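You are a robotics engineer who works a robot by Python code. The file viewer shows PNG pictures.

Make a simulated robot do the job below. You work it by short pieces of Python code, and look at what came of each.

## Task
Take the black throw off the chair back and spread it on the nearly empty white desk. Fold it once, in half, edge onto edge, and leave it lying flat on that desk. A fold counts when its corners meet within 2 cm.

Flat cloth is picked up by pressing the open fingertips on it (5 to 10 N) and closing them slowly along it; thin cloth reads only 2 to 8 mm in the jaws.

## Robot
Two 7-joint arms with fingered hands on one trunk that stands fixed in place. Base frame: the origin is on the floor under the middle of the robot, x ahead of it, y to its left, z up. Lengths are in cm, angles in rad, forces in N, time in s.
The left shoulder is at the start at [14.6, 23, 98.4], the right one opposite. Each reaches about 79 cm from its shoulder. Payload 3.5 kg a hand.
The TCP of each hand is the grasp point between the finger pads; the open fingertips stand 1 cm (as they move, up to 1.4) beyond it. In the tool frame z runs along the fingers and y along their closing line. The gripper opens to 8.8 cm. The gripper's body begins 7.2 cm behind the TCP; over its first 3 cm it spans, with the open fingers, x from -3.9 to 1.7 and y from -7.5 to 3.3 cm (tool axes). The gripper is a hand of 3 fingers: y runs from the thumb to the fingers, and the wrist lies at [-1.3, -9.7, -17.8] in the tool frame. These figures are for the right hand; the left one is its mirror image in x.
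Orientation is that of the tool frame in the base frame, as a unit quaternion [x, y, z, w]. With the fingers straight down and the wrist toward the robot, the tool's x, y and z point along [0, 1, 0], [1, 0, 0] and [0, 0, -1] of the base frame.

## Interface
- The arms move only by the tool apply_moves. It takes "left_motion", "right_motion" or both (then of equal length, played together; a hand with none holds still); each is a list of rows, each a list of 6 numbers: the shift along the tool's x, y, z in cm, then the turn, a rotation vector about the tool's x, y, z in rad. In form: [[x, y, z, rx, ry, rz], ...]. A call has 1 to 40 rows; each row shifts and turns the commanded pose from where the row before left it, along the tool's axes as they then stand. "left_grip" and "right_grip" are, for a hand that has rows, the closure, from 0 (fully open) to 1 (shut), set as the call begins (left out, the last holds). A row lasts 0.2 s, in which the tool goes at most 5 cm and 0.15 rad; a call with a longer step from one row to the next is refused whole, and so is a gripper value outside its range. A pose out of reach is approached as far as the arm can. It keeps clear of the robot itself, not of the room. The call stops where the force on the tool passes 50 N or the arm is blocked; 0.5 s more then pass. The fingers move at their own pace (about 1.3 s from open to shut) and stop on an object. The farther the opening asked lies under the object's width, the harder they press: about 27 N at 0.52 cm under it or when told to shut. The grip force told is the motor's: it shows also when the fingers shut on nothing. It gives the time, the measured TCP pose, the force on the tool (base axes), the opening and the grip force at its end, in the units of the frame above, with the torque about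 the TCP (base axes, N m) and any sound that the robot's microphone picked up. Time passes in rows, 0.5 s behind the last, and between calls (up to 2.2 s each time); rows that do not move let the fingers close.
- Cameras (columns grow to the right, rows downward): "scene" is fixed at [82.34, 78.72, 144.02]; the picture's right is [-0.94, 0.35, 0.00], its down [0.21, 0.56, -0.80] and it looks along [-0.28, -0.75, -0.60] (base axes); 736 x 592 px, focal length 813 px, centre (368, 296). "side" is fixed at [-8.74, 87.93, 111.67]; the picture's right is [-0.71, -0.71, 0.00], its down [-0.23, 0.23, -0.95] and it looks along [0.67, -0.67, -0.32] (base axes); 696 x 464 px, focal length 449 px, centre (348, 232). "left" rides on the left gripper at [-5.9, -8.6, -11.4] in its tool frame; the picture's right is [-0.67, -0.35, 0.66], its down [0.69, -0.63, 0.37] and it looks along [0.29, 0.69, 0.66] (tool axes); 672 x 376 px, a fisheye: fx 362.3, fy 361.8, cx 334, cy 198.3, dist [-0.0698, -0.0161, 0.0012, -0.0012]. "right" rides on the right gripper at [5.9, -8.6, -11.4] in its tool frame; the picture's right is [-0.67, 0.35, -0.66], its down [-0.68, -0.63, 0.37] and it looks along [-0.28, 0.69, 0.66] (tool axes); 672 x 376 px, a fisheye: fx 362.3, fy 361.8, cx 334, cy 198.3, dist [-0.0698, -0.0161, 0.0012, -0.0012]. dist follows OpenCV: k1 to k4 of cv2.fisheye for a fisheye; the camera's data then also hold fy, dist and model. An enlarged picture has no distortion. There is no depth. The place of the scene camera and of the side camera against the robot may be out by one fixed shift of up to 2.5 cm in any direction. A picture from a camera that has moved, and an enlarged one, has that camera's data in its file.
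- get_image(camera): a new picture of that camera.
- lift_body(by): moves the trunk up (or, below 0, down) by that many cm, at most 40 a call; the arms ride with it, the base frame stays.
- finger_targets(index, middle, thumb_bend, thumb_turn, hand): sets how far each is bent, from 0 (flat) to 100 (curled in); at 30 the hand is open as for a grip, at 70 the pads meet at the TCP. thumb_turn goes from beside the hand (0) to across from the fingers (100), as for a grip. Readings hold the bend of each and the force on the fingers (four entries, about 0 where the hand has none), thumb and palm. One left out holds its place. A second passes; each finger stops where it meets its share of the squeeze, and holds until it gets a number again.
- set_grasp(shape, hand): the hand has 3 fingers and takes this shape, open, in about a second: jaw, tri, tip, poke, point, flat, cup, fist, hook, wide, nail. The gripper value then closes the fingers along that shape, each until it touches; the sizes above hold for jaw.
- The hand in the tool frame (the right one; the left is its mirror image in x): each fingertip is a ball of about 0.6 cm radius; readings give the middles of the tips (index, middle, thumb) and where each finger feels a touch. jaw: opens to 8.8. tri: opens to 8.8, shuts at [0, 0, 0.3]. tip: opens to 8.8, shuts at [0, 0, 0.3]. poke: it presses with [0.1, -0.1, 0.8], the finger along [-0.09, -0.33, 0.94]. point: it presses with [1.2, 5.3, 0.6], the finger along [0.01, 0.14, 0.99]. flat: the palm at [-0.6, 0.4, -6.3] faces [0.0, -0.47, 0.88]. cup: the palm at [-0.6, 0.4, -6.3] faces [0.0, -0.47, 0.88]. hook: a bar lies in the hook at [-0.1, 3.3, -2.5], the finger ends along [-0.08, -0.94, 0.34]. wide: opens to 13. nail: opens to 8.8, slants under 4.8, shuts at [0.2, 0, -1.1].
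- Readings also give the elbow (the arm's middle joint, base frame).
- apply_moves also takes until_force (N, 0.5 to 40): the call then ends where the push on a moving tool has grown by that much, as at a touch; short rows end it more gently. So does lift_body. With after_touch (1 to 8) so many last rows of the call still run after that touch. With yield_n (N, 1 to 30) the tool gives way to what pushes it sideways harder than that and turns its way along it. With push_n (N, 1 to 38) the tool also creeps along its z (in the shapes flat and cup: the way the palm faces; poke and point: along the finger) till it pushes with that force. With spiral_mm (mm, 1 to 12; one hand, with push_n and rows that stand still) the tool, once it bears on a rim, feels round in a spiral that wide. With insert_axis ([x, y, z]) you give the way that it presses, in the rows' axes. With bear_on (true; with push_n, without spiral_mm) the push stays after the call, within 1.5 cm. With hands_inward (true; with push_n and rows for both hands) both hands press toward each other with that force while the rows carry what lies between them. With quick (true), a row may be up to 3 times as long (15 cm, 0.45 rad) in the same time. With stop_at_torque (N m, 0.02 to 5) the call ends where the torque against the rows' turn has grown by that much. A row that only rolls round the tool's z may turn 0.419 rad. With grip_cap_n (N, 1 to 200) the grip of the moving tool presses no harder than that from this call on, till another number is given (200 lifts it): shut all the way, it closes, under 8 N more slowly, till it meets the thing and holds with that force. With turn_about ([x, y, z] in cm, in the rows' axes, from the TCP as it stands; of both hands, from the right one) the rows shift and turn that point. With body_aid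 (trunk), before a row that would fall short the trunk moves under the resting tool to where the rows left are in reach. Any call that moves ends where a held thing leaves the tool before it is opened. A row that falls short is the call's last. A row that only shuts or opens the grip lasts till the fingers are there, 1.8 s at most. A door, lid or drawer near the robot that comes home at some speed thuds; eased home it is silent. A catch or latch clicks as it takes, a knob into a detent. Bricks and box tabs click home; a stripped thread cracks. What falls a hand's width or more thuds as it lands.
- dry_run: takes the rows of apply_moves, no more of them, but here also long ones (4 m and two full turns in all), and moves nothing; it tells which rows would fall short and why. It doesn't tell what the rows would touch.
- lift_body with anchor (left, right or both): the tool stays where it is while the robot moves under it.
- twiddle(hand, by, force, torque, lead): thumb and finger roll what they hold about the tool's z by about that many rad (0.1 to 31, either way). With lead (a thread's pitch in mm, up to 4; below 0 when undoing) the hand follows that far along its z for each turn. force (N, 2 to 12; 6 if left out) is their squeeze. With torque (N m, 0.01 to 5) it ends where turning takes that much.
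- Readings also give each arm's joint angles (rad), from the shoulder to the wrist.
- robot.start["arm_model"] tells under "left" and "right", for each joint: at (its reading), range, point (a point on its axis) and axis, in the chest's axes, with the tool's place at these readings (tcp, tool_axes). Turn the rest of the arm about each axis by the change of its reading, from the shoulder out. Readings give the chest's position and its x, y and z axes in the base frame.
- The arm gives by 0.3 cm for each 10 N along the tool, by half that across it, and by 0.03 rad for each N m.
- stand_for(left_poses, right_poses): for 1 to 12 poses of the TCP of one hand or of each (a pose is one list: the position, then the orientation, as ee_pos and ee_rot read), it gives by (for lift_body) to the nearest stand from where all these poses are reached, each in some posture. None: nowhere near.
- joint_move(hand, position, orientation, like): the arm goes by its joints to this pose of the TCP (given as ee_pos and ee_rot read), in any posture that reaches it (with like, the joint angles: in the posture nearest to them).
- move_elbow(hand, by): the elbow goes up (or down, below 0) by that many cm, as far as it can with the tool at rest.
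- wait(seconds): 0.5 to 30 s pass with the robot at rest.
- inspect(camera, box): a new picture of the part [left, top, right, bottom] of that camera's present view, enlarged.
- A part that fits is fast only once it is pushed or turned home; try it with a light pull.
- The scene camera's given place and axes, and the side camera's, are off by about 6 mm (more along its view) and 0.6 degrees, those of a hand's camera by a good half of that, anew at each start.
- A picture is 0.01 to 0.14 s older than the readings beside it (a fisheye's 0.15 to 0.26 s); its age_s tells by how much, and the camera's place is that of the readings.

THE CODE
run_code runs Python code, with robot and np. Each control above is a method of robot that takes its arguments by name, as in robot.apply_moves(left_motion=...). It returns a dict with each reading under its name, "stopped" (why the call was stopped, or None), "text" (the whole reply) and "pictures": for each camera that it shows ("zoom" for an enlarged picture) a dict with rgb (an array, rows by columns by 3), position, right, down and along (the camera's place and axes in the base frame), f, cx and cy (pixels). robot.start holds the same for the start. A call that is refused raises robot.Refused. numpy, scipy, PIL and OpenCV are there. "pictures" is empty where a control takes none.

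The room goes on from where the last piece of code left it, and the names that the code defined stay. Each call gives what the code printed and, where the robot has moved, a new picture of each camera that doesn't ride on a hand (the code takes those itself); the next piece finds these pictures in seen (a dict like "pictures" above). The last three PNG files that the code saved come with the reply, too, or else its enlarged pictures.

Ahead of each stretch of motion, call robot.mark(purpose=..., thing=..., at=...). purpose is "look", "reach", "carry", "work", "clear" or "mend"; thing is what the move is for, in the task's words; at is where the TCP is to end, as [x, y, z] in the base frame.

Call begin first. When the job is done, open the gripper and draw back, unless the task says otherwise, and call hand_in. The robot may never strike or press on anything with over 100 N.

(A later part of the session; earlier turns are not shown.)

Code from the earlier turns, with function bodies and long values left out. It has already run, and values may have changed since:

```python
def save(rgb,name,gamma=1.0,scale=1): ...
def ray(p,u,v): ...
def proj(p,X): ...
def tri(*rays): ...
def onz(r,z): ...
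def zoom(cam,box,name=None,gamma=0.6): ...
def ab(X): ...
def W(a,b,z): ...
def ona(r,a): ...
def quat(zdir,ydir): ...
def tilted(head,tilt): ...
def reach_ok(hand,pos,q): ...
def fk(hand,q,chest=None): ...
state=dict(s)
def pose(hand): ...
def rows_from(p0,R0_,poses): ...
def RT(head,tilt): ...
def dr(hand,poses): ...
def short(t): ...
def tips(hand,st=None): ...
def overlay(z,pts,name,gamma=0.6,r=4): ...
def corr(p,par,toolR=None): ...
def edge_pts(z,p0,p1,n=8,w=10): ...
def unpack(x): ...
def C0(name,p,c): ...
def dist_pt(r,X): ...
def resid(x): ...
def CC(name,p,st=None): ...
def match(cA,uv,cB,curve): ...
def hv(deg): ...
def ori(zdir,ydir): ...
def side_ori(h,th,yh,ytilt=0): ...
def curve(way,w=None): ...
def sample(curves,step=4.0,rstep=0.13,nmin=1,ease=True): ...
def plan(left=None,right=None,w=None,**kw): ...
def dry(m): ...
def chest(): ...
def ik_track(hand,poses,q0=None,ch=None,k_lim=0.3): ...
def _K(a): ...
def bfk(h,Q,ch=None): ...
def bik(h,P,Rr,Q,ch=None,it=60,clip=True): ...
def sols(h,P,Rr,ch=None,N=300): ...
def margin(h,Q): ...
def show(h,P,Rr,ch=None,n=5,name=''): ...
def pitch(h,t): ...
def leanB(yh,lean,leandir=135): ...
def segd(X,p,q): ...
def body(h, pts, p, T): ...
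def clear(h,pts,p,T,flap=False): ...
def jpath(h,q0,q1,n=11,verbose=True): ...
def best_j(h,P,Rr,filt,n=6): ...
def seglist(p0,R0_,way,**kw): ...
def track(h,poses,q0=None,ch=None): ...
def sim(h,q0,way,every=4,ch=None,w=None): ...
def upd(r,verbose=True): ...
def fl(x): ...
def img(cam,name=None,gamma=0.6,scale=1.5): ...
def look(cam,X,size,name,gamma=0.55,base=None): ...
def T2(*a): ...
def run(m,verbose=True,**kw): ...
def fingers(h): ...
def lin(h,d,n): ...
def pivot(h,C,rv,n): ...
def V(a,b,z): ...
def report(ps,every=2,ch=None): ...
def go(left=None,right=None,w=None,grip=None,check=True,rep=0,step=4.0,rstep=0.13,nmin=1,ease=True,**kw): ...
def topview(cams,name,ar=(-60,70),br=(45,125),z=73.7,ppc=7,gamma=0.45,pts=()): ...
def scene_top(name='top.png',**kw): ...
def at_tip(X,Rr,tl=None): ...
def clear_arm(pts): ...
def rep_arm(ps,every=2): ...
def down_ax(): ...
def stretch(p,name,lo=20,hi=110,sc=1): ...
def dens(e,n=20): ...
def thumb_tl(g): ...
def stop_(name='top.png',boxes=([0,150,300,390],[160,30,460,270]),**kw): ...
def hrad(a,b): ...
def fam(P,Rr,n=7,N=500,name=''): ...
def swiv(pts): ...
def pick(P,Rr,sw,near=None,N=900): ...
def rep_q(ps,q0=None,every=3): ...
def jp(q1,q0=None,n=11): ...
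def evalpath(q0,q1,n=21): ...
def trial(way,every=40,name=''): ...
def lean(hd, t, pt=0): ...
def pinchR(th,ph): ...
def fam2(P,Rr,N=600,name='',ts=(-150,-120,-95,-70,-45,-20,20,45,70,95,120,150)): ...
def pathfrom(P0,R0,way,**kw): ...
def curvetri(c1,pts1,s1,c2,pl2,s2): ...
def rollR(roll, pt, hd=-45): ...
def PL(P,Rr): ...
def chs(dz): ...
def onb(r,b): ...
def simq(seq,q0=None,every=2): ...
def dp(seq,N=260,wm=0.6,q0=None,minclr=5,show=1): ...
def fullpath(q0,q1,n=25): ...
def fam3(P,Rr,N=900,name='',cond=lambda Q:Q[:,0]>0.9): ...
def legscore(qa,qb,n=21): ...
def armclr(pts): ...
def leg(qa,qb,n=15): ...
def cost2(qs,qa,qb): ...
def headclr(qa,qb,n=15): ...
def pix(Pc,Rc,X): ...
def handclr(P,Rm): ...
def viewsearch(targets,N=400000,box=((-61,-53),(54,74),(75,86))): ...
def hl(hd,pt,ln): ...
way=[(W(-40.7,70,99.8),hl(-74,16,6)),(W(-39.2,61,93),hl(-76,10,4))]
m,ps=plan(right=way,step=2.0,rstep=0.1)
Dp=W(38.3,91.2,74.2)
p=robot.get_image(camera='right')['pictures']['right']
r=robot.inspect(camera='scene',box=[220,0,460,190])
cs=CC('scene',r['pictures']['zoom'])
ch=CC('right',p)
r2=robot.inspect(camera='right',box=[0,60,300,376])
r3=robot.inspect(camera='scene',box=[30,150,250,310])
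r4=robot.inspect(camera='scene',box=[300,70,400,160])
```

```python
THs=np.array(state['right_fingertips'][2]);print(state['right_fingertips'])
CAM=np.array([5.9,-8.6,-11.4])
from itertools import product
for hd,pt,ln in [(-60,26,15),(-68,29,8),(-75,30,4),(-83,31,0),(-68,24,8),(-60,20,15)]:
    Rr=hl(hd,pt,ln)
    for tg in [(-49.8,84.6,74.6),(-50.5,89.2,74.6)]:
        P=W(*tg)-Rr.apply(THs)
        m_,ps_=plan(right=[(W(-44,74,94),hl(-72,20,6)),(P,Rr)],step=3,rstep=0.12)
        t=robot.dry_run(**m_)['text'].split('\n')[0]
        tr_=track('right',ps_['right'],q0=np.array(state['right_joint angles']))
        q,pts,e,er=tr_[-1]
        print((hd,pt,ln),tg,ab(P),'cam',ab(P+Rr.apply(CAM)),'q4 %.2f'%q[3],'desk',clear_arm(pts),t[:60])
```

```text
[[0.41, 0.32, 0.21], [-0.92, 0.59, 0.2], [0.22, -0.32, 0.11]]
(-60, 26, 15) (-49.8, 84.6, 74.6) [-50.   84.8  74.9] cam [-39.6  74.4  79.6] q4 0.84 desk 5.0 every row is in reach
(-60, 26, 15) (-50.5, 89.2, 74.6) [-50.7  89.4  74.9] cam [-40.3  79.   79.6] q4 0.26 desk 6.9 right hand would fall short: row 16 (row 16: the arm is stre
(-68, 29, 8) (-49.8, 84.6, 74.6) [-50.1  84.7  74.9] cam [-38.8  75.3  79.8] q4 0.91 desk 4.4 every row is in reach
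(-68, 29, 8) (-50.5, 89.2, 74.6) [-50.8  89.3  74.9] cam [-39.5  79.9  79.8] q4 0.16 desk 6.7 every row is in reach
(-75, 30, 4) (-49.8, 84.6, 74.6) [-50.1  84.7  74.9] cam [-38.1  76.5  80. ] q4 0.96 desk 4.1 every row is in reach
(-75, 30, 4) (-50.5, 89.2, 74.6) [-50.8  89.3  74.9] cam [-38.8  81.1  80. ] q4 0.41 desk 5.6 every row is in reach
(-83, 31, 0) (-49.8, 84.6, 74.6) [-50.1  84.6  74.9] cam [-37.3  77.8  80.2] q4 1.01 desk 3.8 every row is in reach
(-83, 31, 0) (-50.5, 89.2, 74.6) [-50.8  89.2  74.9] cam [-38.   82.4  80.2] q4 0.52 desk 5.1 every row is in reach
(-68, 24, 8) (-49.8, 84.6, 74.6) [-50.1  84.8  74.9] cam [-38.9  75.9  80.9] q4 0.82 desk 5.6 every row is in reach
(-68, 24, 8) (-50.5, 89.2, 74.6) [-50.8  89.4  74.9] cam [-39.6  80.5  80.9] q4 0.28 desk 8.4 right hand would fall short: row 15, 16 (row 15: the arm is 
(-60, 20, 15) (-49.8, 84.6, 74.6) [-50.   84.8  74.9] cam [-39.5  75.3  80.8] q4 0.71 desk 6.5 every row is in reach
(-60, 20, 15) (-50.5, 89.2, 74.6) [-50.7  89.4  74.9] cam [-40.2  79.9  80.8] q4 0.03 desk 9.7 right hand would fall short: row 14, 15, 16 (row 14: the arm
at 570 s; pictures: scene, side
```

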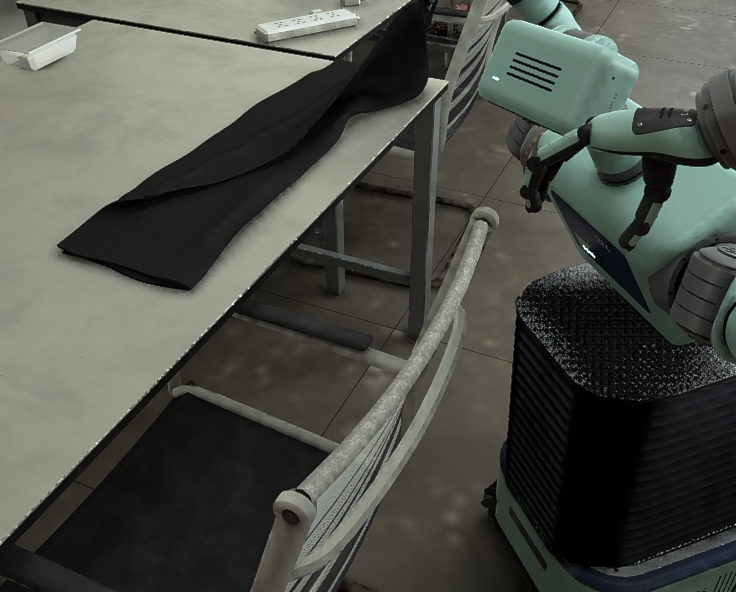

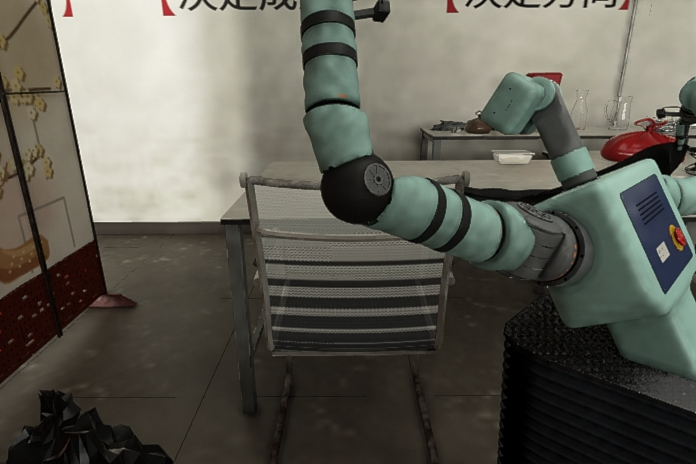

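```python
way=[(W(-42.2,69.5,95.2),hl(-74,14,5)),(W(-45.8,78,91.6),hl(-72,18,5)),(W(-48.4,83.3,84.5),hl(-70,21,6)),(W(-49.6,84.9,79),hl(-70,22,6))]
m,ps=plan(right=way,step=2.4,rstep=0.1)
rep_q(ps,np.array(state['right_joint angles']),3)
print([round(float(np.linalg.norm(P-Dp)),1) for P,_ in ps['right']])
t=robot.dry_run(**m)['text'].split('\n')[0];print(t,len(m['right_motion']))
if t.startswith('every'):
    robot.mark(purpose='mend',thing='top right corner of the black throw',at=[float(x) for x in way[-1][0]])
    r=run(m)
    p=robot.get_image(camera='right')['pictures']['right']
    stretch(p,'z1.png',10,90,1.6)
    r=robot.inspect(camera='scene',box=[220,0,460,190])
    stretch(r['pictures']['zoom'],'z2.png',15,90,1.3)
```

```text
2 [-40.7  65.4  94.7] el [-36.  34.  89.] sw128 [-0.74  1.05  2.03  1.63  1.73 -2.1   1.14] e0.0 desk 23.9 chair 40.3
5 [-42.7  70.7  95.1] el [-34.  39.  89.] sw131 [-0.67  1.19  1.99  1.41  1.54 -1.96  0.94] e0.0 desk 20.8 chair 40.0
8 [-45.1  76.6  92.6] el [-33.  42.  89.] sw132 [-0.57  1.29  1.87  1.17  1.34 -1.67  0.71] e0.0 desk 17.8 chair 39.7
11 [-47.2  81.1  88.4] el [-32.  44.  88.] sw129 [-0.47  1.34  1.71  0.97  1.24 -1.38  0.51] e0.0 desk 15.1 chair 39.4
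14 [-48.7  83.8  83.3] el [-31.  45.  86.] sw126 [-0.36  1.35  1.53  0.84  1.19 -1.14  0.38] e0.0 desk 12.0 chair 39.3
17 [-49.6  84.9  79. ] el [-30.  46.  85.] sw124 [-0.27  1.33  1.4   0.76  1.16 -1.    0.3 ] e0.0 desk 9.2 chair 39.1
[85.4, 85.5, 85.6, 85.7, 85.9, 86.1, 86.3, 86.5, 86.7, 86.9, 87.1, 87.3, 87.4, 87.6, 87.8, 88.0, 88.1, 88.3]
every row is in reach 18
stopped: None t 574.7
left [ 58.6  10.8 111.7] F [-0.7, -0.3, 0.0] w 6.29 gf 0.0 q [ 2.43  1.72 -0.67  1.44  2.85 -2.2   0.76] elb [ 55.  -14.5  99.6]
right [-49.4  84.7  78.7] F [-0.5, 0.3, -0.3] w 0.12 gf 26.7 q [-0.3   1.33  1.4   0.78  1.18 -1.    0.32] elb [-30.5  45.3  84.8]
["right joints allow a turn about the tool's z of: [1.047, -0.349]"]
at 575 s; pictures: scene, side, z1.png, z2.png
```

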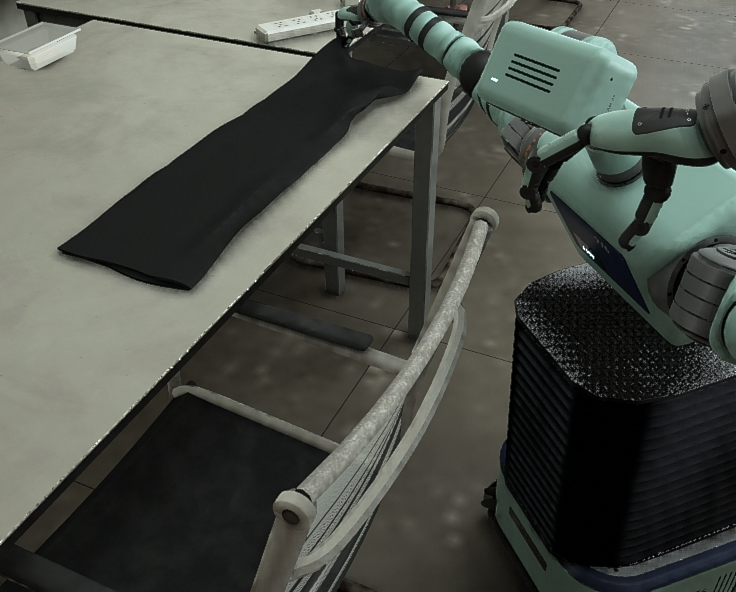

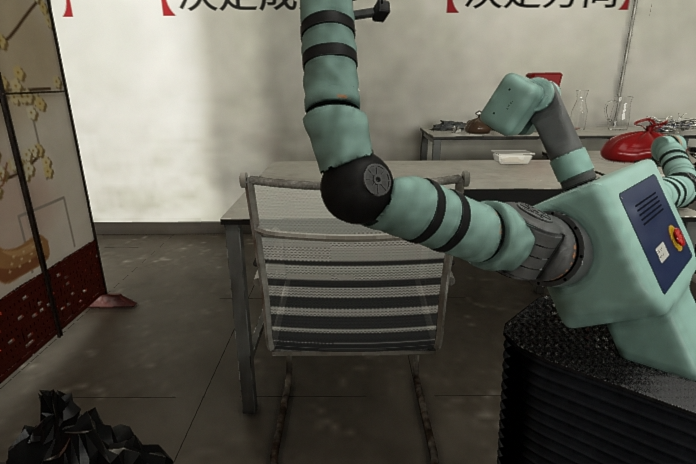

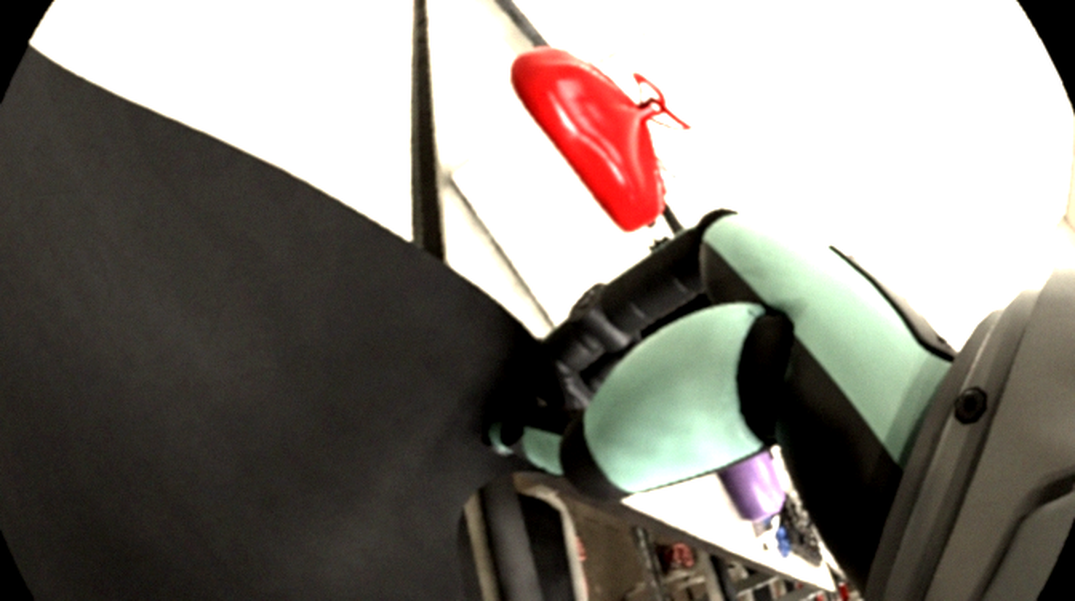

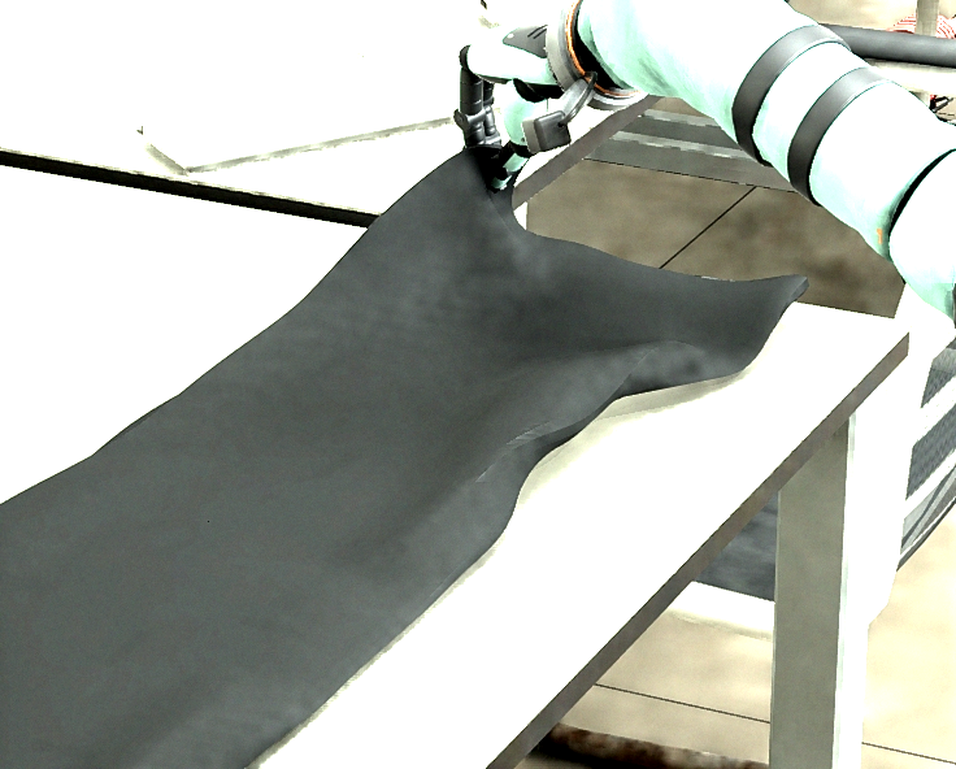

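```python
fingers('right')
d1=W(-0.55,0,-2.8)-W(0,0,0)
r=run({'right_motion':lin('right',d1,4)})
r=run({'right_motion':lin('right',[0,0,-1.6],7)},until_force=3.0)
fingers('right')
p=robot.get_image(camera='right')['pictures']['right']
stretch(p,'z1.png',10,90,1.6)
r=robot.inspect(camera='scene',box=[270,10,440,150])
stretch(r['pictures']['zoom'],'z2.png',15,90,1.3)
```

```text
right tips [array([-49.2,  85.2,  78.6]), array([-50.5,  84.8,  78.8]), array([-49.1,  84.5,  78.5])] ff [0.0, 0.1, 0.0, 0.1, 0.0, 0.1] bend [71.0, 70.0, 70.0, 100.0]
stopped: None t 575.9
left [ 58.7  10.8 111.7] F [-0.3, -0.1, 0.6] w 6.29 gf 0.2 q [ 2.43  1.72 -0.67  1.44  2.85 -2.2   0.76] elb [ 55.  -14.5  99.6]
right [-49.9  84.7  76. ] F [-0.8, -0.5, 0.3] w 0.11 gf 27.3 q [-0.25  1.3   1.34  0.76  1.16 -0.94  0.29] elb [-30.6  45.4  83.6]
["right joints allow a turn about the tool's z of: [1.047, -0.349]"]
stopped: stopped in row 6 (right hand): the force on the tool changed by as much as was asked; the commanded pose now lies on the row's line, as far along as the tool got t 577.6
left [ 58.6  10.8 111.7] F [1.0, 0.5, -0.3] w 6.29 gf 0.0 q [ 2.43  1.72 -0.67  1.44  2.85 -2.2   0.76] elb [ 55.  -14.5  99.6]
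right [-50.1  84.7  75.2] F [0.3, -1.3, 3.0] w 0.14 gf 27.1 q [-0.23  1.29  1.32  0.76  1.15 -0.92  0.29] elb [-30.8  45.6  83.1]
["right joints allow a turn about the tool's z of: [1.047, -0.349]", "stopped in row 6 (right hand): the force on the tool changed by as much as was asked; the commanded pose now lies on the row's line, as far along as the tool got"]
right tips [array([-49.9,  85.2,  75.1]), array([-51.2,  84.9,  75.4]), array([-49.8,  84.5,  75. ])] ff [0.0, 0.0, 0.0, 0.0, 0.0, 0.1] bend [71.0, 71.0, 70.0, 100.0]
at 578 s; pictures: scene, side, z1.png, z2.png
```

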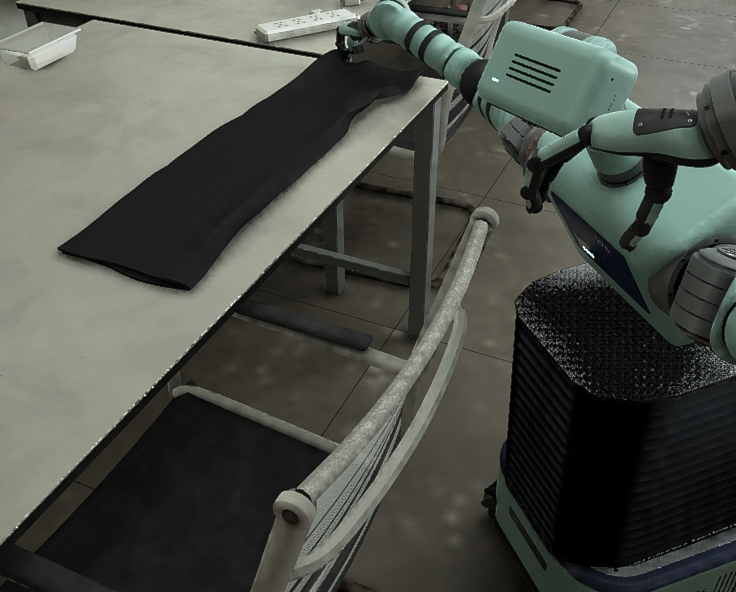

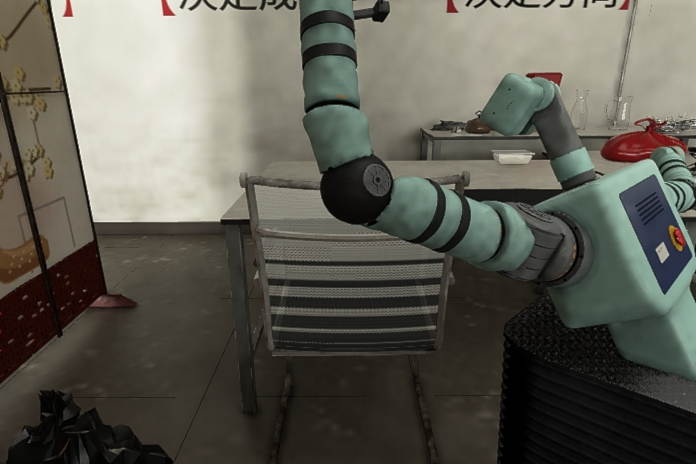

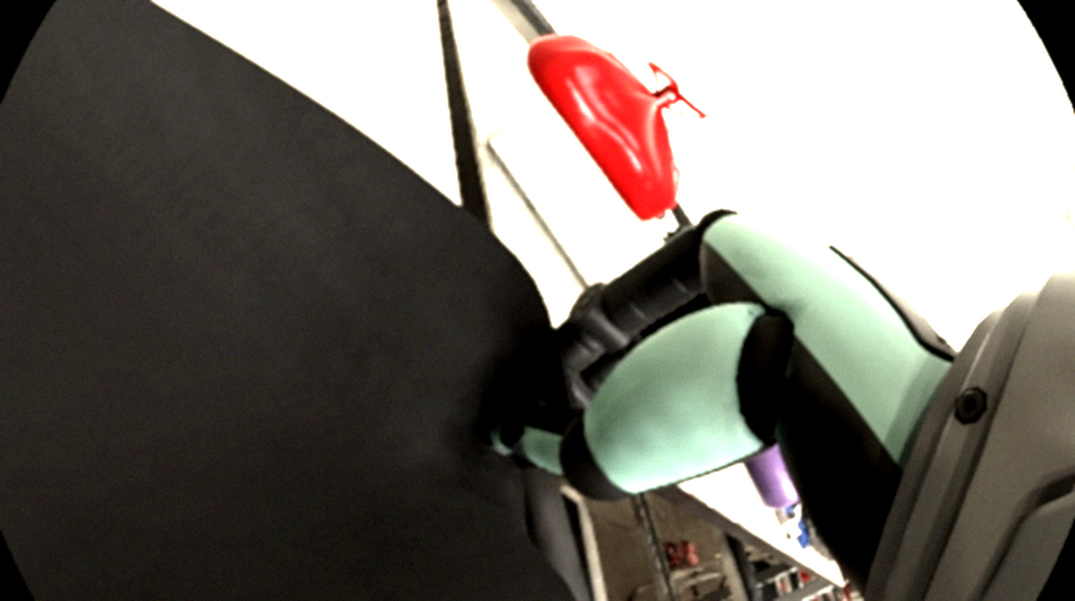

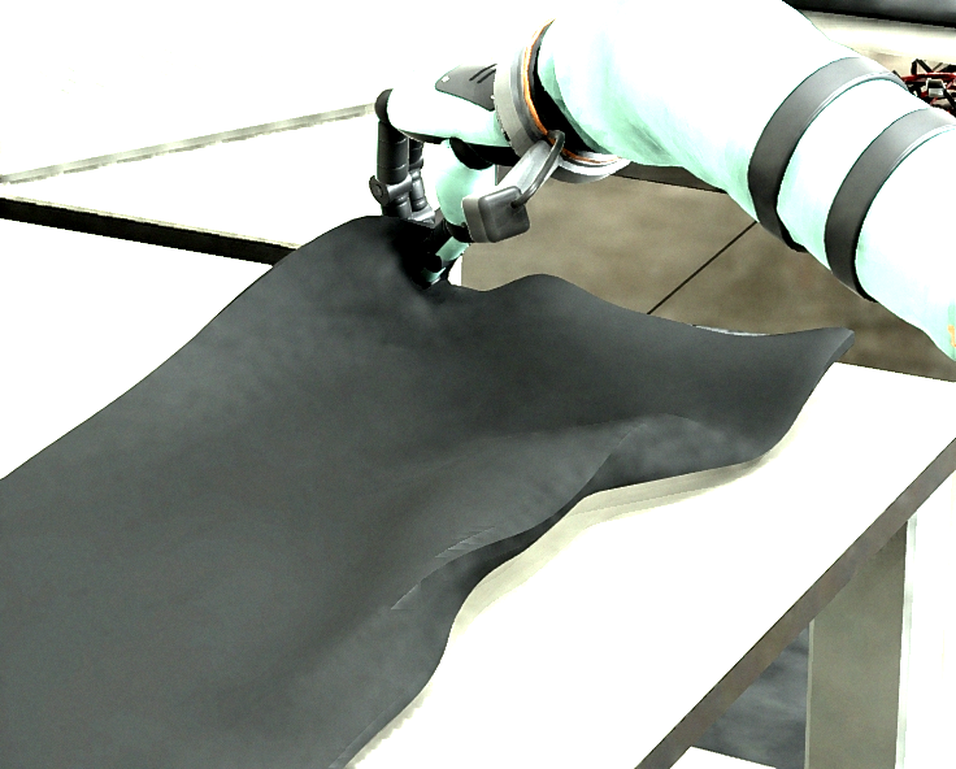

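```python
Rr=hl(-73,30,4)
P0,R0=pose('right')
th0=P0+R0.apply(THs);print(ab(th0))
P1=W(-50.5,88.9,ab(th0)[2]-0.15)-Rr.apply(THs)
m,ps=plan(right=[(P1,Rr)],step=0.6,rstep=0.05)
rep_q(ps,np.array(state['right_joint angles']),3)
t=robot.dry_run(**m)['text'].split('\n')[0];print(t,len(m['right_motion']))
if t.startswith('every'):
    robot.mark(purpose='mend',thing='right end of the black throw',at=[float(x) for x in P1])
    r=run(m,until_force=14)
    fingers('right')
    p=robot.get_image(camera='right')['pictures']['right']
    stretch(p,'z1.png',10,90,1.6)
    r=robot.inspect(camera='scene',box=[270,10,440,150])
    stretch(r['pictures']['zoom'],'z2.png',15,90,1.3)
```

```text
[-49.8  84.5  75. ]
2 [-50.3  86.   75.2] el [-30.  46.  83.] sw123 [-0.18  1.32  1.27  0.69  1.11 -0.83  0.27] e0.0 desk 6.4 chair 38.9
5 [-50.6  87.7  75.2] el [-28.  48.  83.] sw124 [-0.09  1.37  1.21  0.57  1.09 -0.71  0.2 ] e0.0 desk 5.8 chair 38.5
8 [-50.8  89.   75.1] el [-27.  50.  84.] sw126 [ 0.01  1.42  1.15  0.43  1.09 -0.6   0.09] e0.0 desk 5.7 chair 38.1
every row is in reach 9
stopped: None t 579.9
left [ 58.6  10.8 111.7] F [-0.2, 0.1, -0.4] w 6.29 gf 0.1 q [ 2.43  1.72 -0.67  1.44  2.85 -2.2   0.76] elb [ 55.  -14.5  99.6]
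right [-50.7  89.   74.9] F [-0.9, 1.4, 3.2] w 0.16 gf 27.1 q [ 0.    1.42  1.18  0.42  1.12 -0.61  0.05] elb [-27.   49.6  83.9]
["right joints allow a turn about the tool's z of: [0.0, 0.0]"]
right tips [array([-50.6,  89.5,  74.8]), array([-51.7,  89. ,  75.1]), array([-50.5,  88.9,  74.6])] ff [0.1, 0.1, 0.1, 0.1, 0.0, 0.0] bend [71.0, 71.0, 70.0, 100.0]
at 580 s; pictures: scene, side, z1.png, z2.png
```

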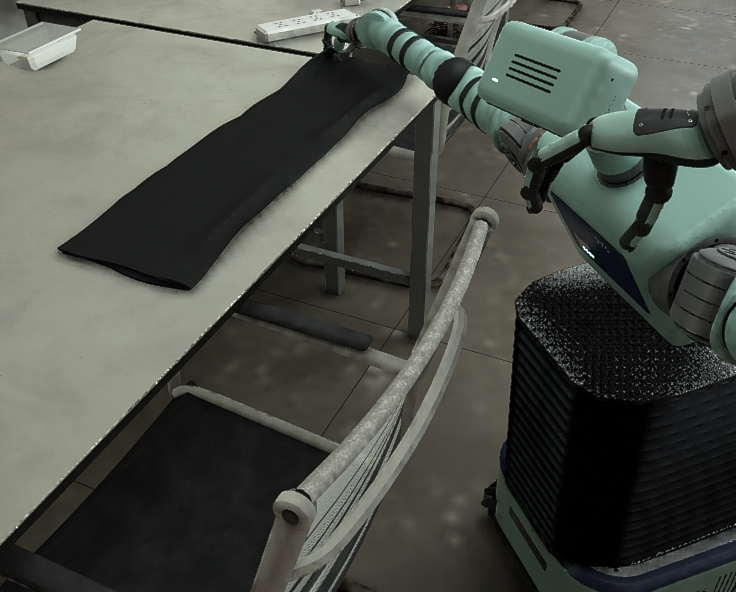

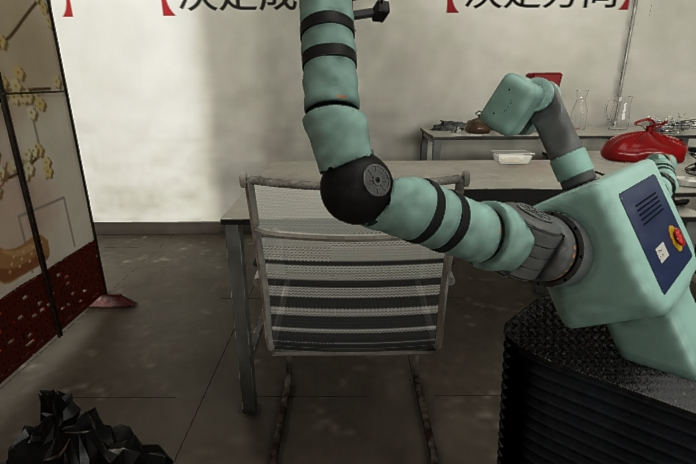

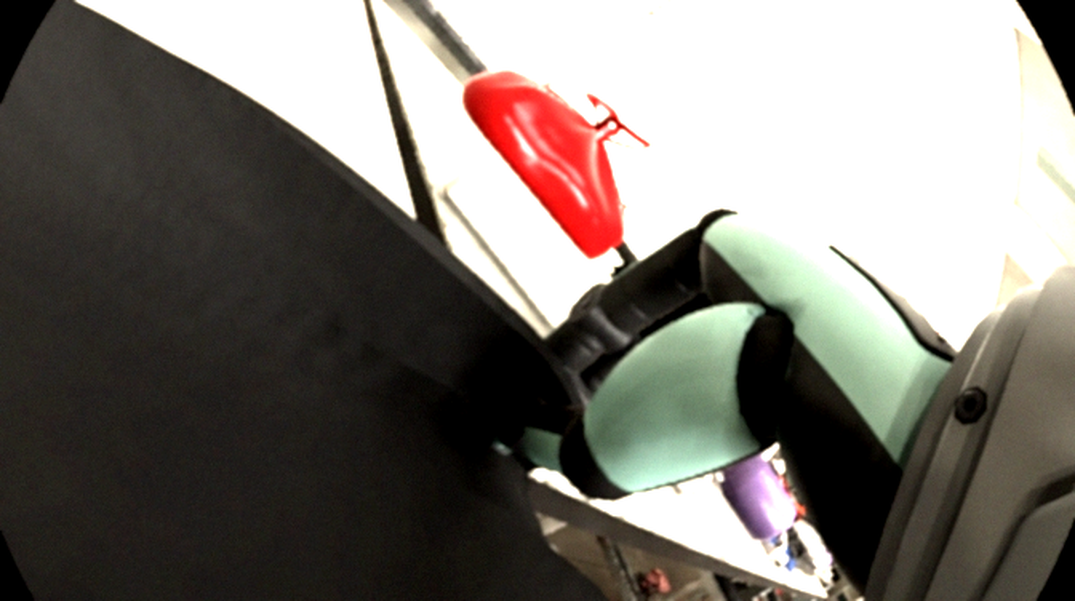

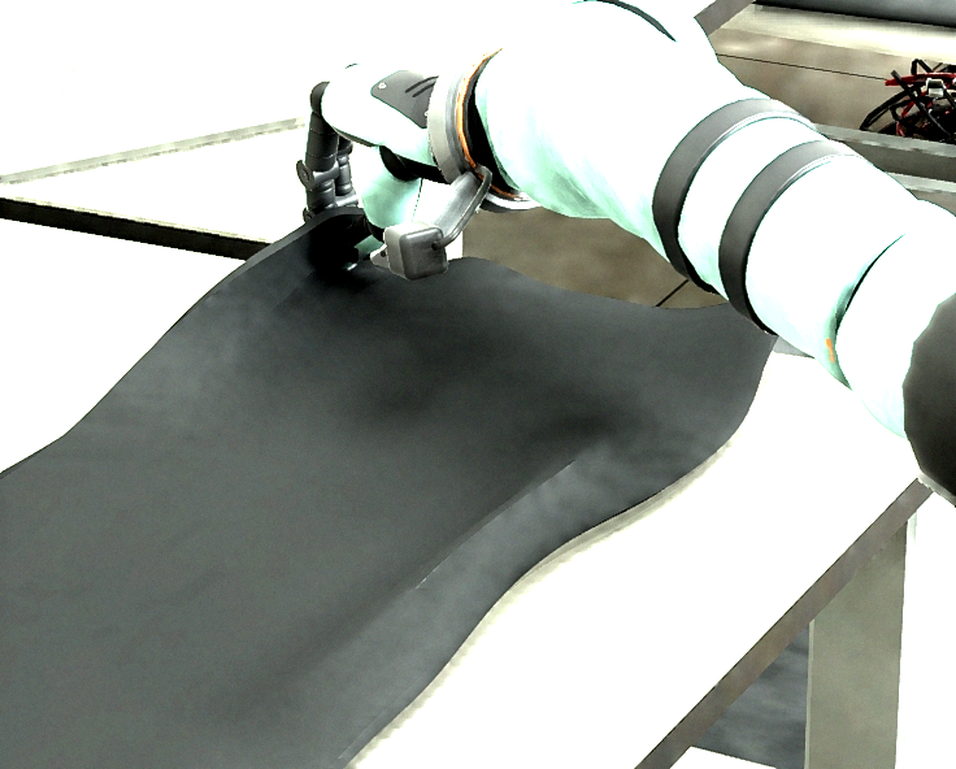

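```python
cs=CC('scene',r['pictures']['zoom'])
for uv in [(355,765),(420,690),(470,640),(520,580),(600,525),(660,490),(720,450),(752,400),(775,340)]:
    print(uv,[ab(onz(ray(cs,uv[0]/1.3,uv[1]/1.3),z)) for z in (74.0,75.0,76)])
for uv in [(0,470),(62,436),(130,370),(200,298)]:
    print('far',uv,[ab(onz(ray(cs,uv[0]/1.3,uv[1]/1.3),z)) for z in (74.0,75.0,76)])
r3=robot.inspect(camera='scene',box=[30,210,130,290])
stretch(r3['pictures']['zoom'],'z1.png',10,90,1.0)
r4=robot.inspect(camera='scene',box=[295,25,375,90])
stretch(r4['pictures']['zoom'],'z2.png',5,70,1.3)
r5=robot.inspect(camera='scene',box=[310,55,420,160])
stretch(r5['pictures']['zoom'],'z3.png',15,65,1.3)
```

```text
(355, 765) [array([-10.3,  68.1,  74. ]), array([-8.6, 67.1, 75. ]), array([-6.8, 66.2, 76. ])]
(420, 690) [array([-16.5,  68.6,  74. ]), array([-14.6,  67.6,  75. ]), array([-12.8,  66.7,  76. ])]
(470, 640) [array([-20.9,  68.7,  74. ]), array([-19. ,  67.8,  75. ]), array([-17.1,  66.8,  76. ])]
(520, 580) [array([-26.3,  69.2,  74. ]), array([-24.3,  68.3,  75. ]), array([-22.3,  67.3,  76. ])]
(600, 525) [array([-32. ,  68.5,  74. ]), array([-29.9,  67.6,  75. ]), array([-27.8,  66.7,  76. ])]
(660, 490) [array([-35.9,  67.7,  74. ]), array([-33.8,  66.8,  75. ]), array([-31.6,  65.9,  76. ])]
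(720, 450) [array([-40.4,  67.1,  74. ]), array([-38.2,  66.2,  75. ]), array([-36. ,  65.3,  76. ])]
(752, 400) [array([-45.5,  67.9,  74. ]), array([-43.3,  67. ,  75. ]), array([-41. ,  66.1,  76. ])]
(775, 340) [array([-51.7,  69.5,  74. ]), array([-49.4,  68.5,  75. ]), array([-47. ,  67.6,  76. ])]
far (0, 470) [array([-27.2,  91.9,  74. ]), array([-25.2,  90.6,  75. ]), array([-23.1,  89.4,  76. ])]
far (62, 436) [array([-31.1,  91.4,  74. ]), array([-29. ,  90.1,  75. ]), array([-26.9,  88.9,  76. ])]
far (130, 370) [array([-38.1,  92.2,  74. ]), array([-35.9,  90.9,  75. ]), array([-33.8,  89.7,  76. ])]
far (200, 298) [array([-46.2,  93.3,  74. ]), array([-43.9,  92. ,  75. ]), array([-41.6,  90.7,  76. ])]
at 580 s; pictures: z1.png, z2.png, z3.png
```

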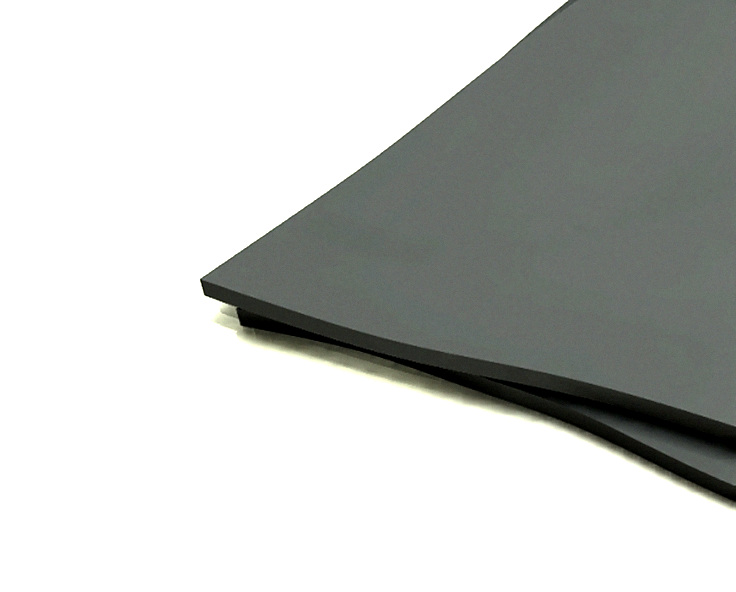

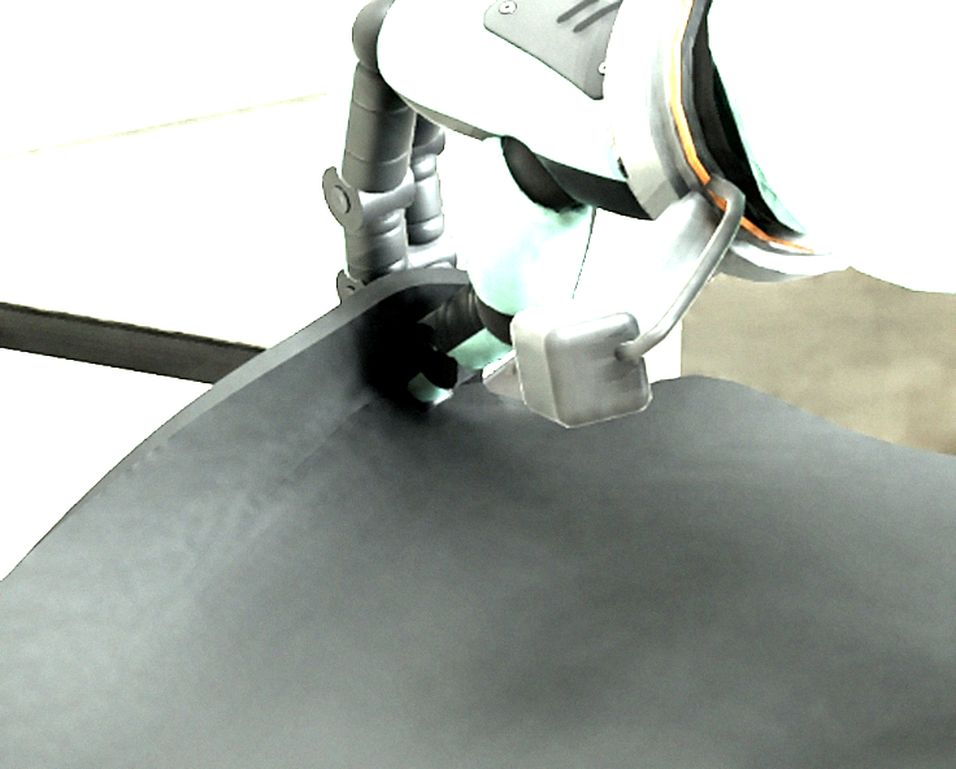

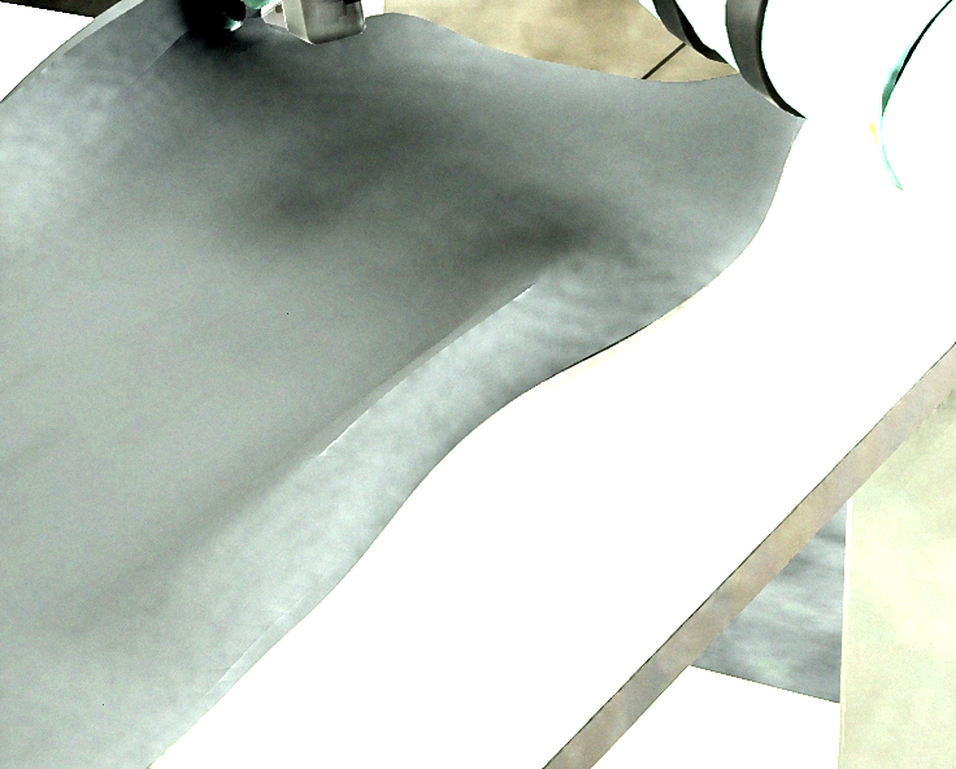

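```python
P0,R0=pose('right')
Pe=P0+np.array([0,0,7.0])+ (W(0.6,-1.0,0)-W(0,0,0))
robot.mark(purpose='clear',thing='black throw',at=[float(x) for x in Pe])
r=run({'right_motion':lin('right',[0,0,0.8],1)},verbose=False)
rows=lin('right',[0,0,2.3],5)+lin('right',np.array([0,0,3.9])+(W(0.6,-1.0,0)-W(0,0,0)),3)
print(robot.dry_run(right_motion=rows)['text'].split('\n')[0])
r=run({'right_motion':rows},right_grip=0.25)
fingers('right')
p=robot.get_image(camera='right')['pictures']['right']
stretch(p,'z1.png',10,90,1.6)
r=robot.inspect(camera='scene',box=[270,10,440,150])
stretch(r['pictures']['zoom'],'z2.png',15,90,1.3)
```

```text
every row is in reach
stopped: None t 583.7
left [ 58.6  10.9 111.7] F [0.3, 0.4, 0.5] w 6.29 gf 0.0 q [ 2.43  1.72 -0.67  1.44  2.85 -2.2   0.76] elb [ 55.  -14.5  99.6]
right [-50.1  88.   81.9] F [-0.1, 0.2, 0.1] w 6.48 gf 0.0 q [-0.23  1.44  1.37  0.6   1.11 -0.8   0.26] elb [-28.9  47.9  86.1]
["right joints allow a turn about the tool's z of: [0.873, 0.0]"]
right tips [array([-51.2,  91.5,  83.5]), array([-52.4,  90.7,  83.6]), array([-48.7,  85. ,  79.7])] ff [0.0, 0.0, 0.1, 0.0, 0.0, 0.0] bend [40.0, 40.0, 40.0, 99.0]
at 584 s; pictures: scene, side, z1.png, z2.png
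```

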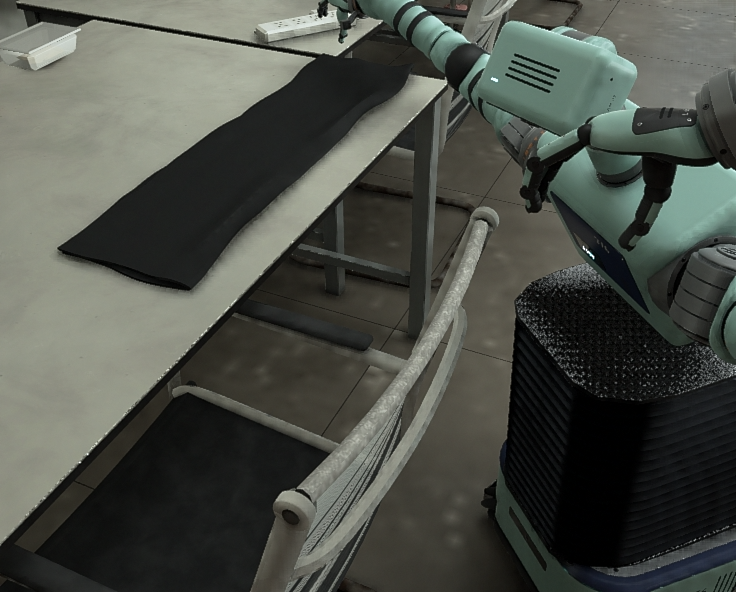

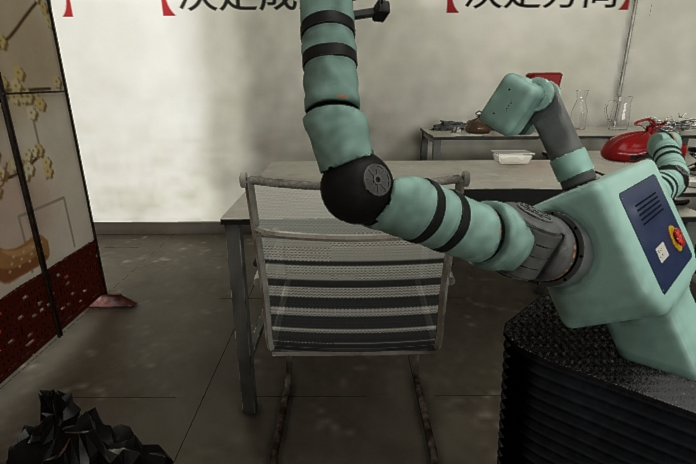

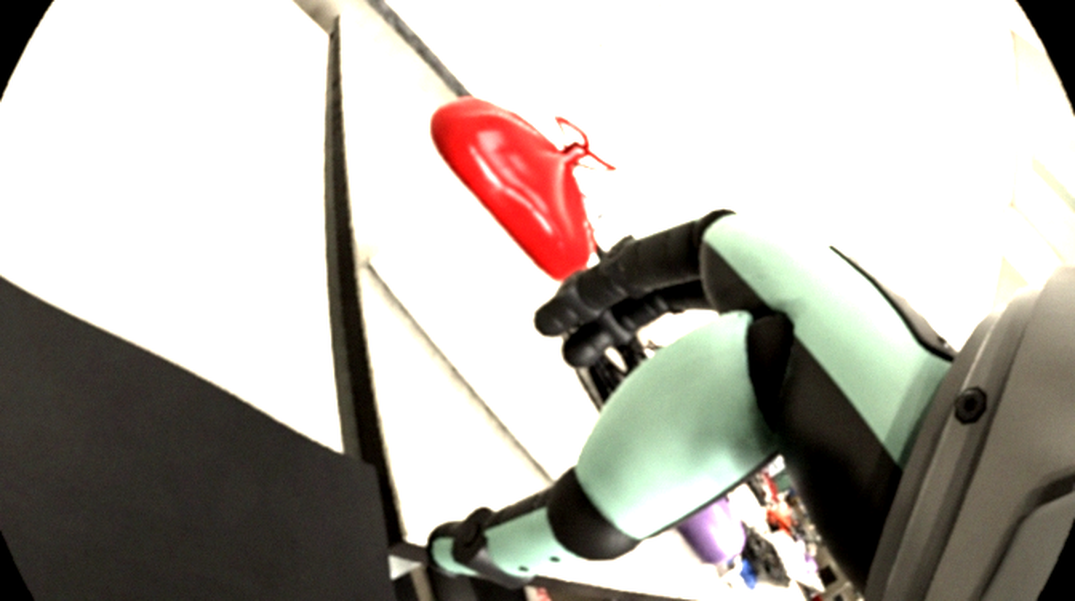

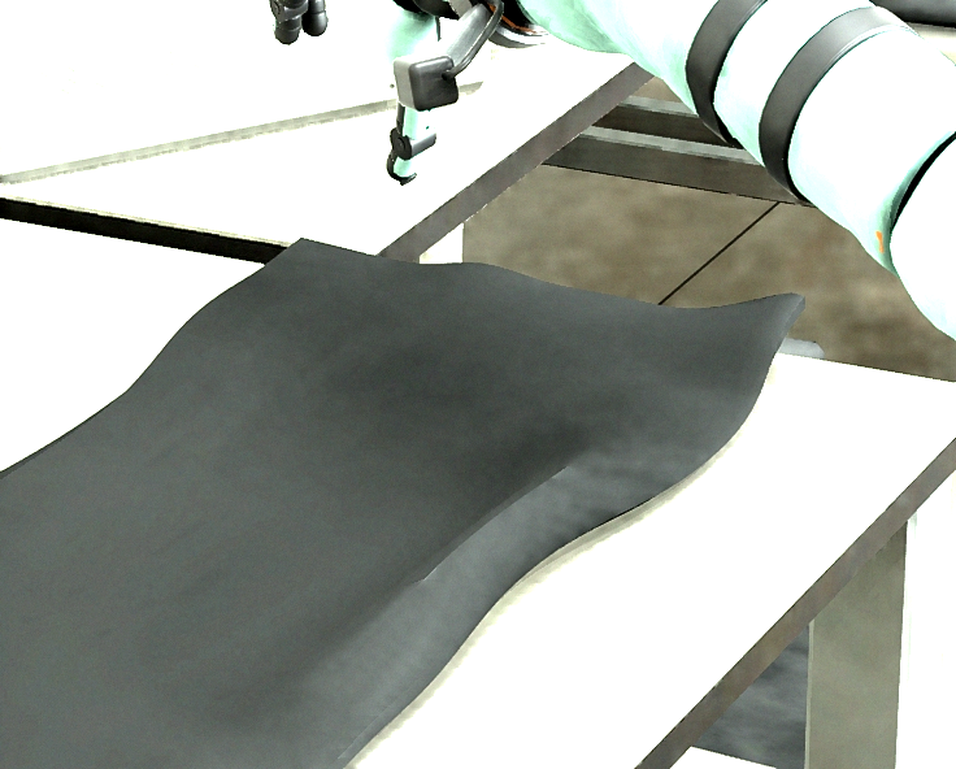

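```python
cs=CC('scene',r['pictures']['zoom']); ch=CC('right',p)
print('C',T2(ray(cs,301/1.3,238/1.3),ray(ch,376/1.6,465/1.6)),[ab(onz(ray(cs,301/1.3,238/1.3),z)) for z in (74.3,75,75.7)],[ab(onz(ray(ch,376/1.6,465/1.6),z)) for z in (74.3,75,75.7)])
print('tip',[ab(ona(ray(cs,800/1.3,296/1.3),a_)) for a_ in (-50,-51,-52)])
r3=robot.inspect(camera='scene',box=[295,35,355,85])
stretch(r3['pictures']['zoom'],'z1.png',15,80,1.3)
r4=robot.inspect(camera='right',box=[150,220,310,376])
stretch(r4['pictures']['zoom'],'z2.png',5,110,1.3)
r5=robot.inspect(camera='scene',box=[370,45,430,105])
stretch(r5['pictures']['zoom'],'z3.png',10,70,1.3)
```

```text
C (array([-52.2,  91.6,  74.8]), [0.02, 0.02]) [array([-53.4,  92.2,  74.3]), array([-51.7,  91.3,  75. ]), array([-50.1,  90.5,  75.7])] [array([-52.8,  92.1,  74.3]), array([-52. ,  91.4,  75. ]), array([-51.2,  90.7,  75.7])]
tip [array([-50. ,  67.7,  76.7]), array([-51. ,  68.1,  76.3]), array([-52. ,  68.5,  75.9])]
at 584 s; pictures: z1.png, z2.png, z3.png
```

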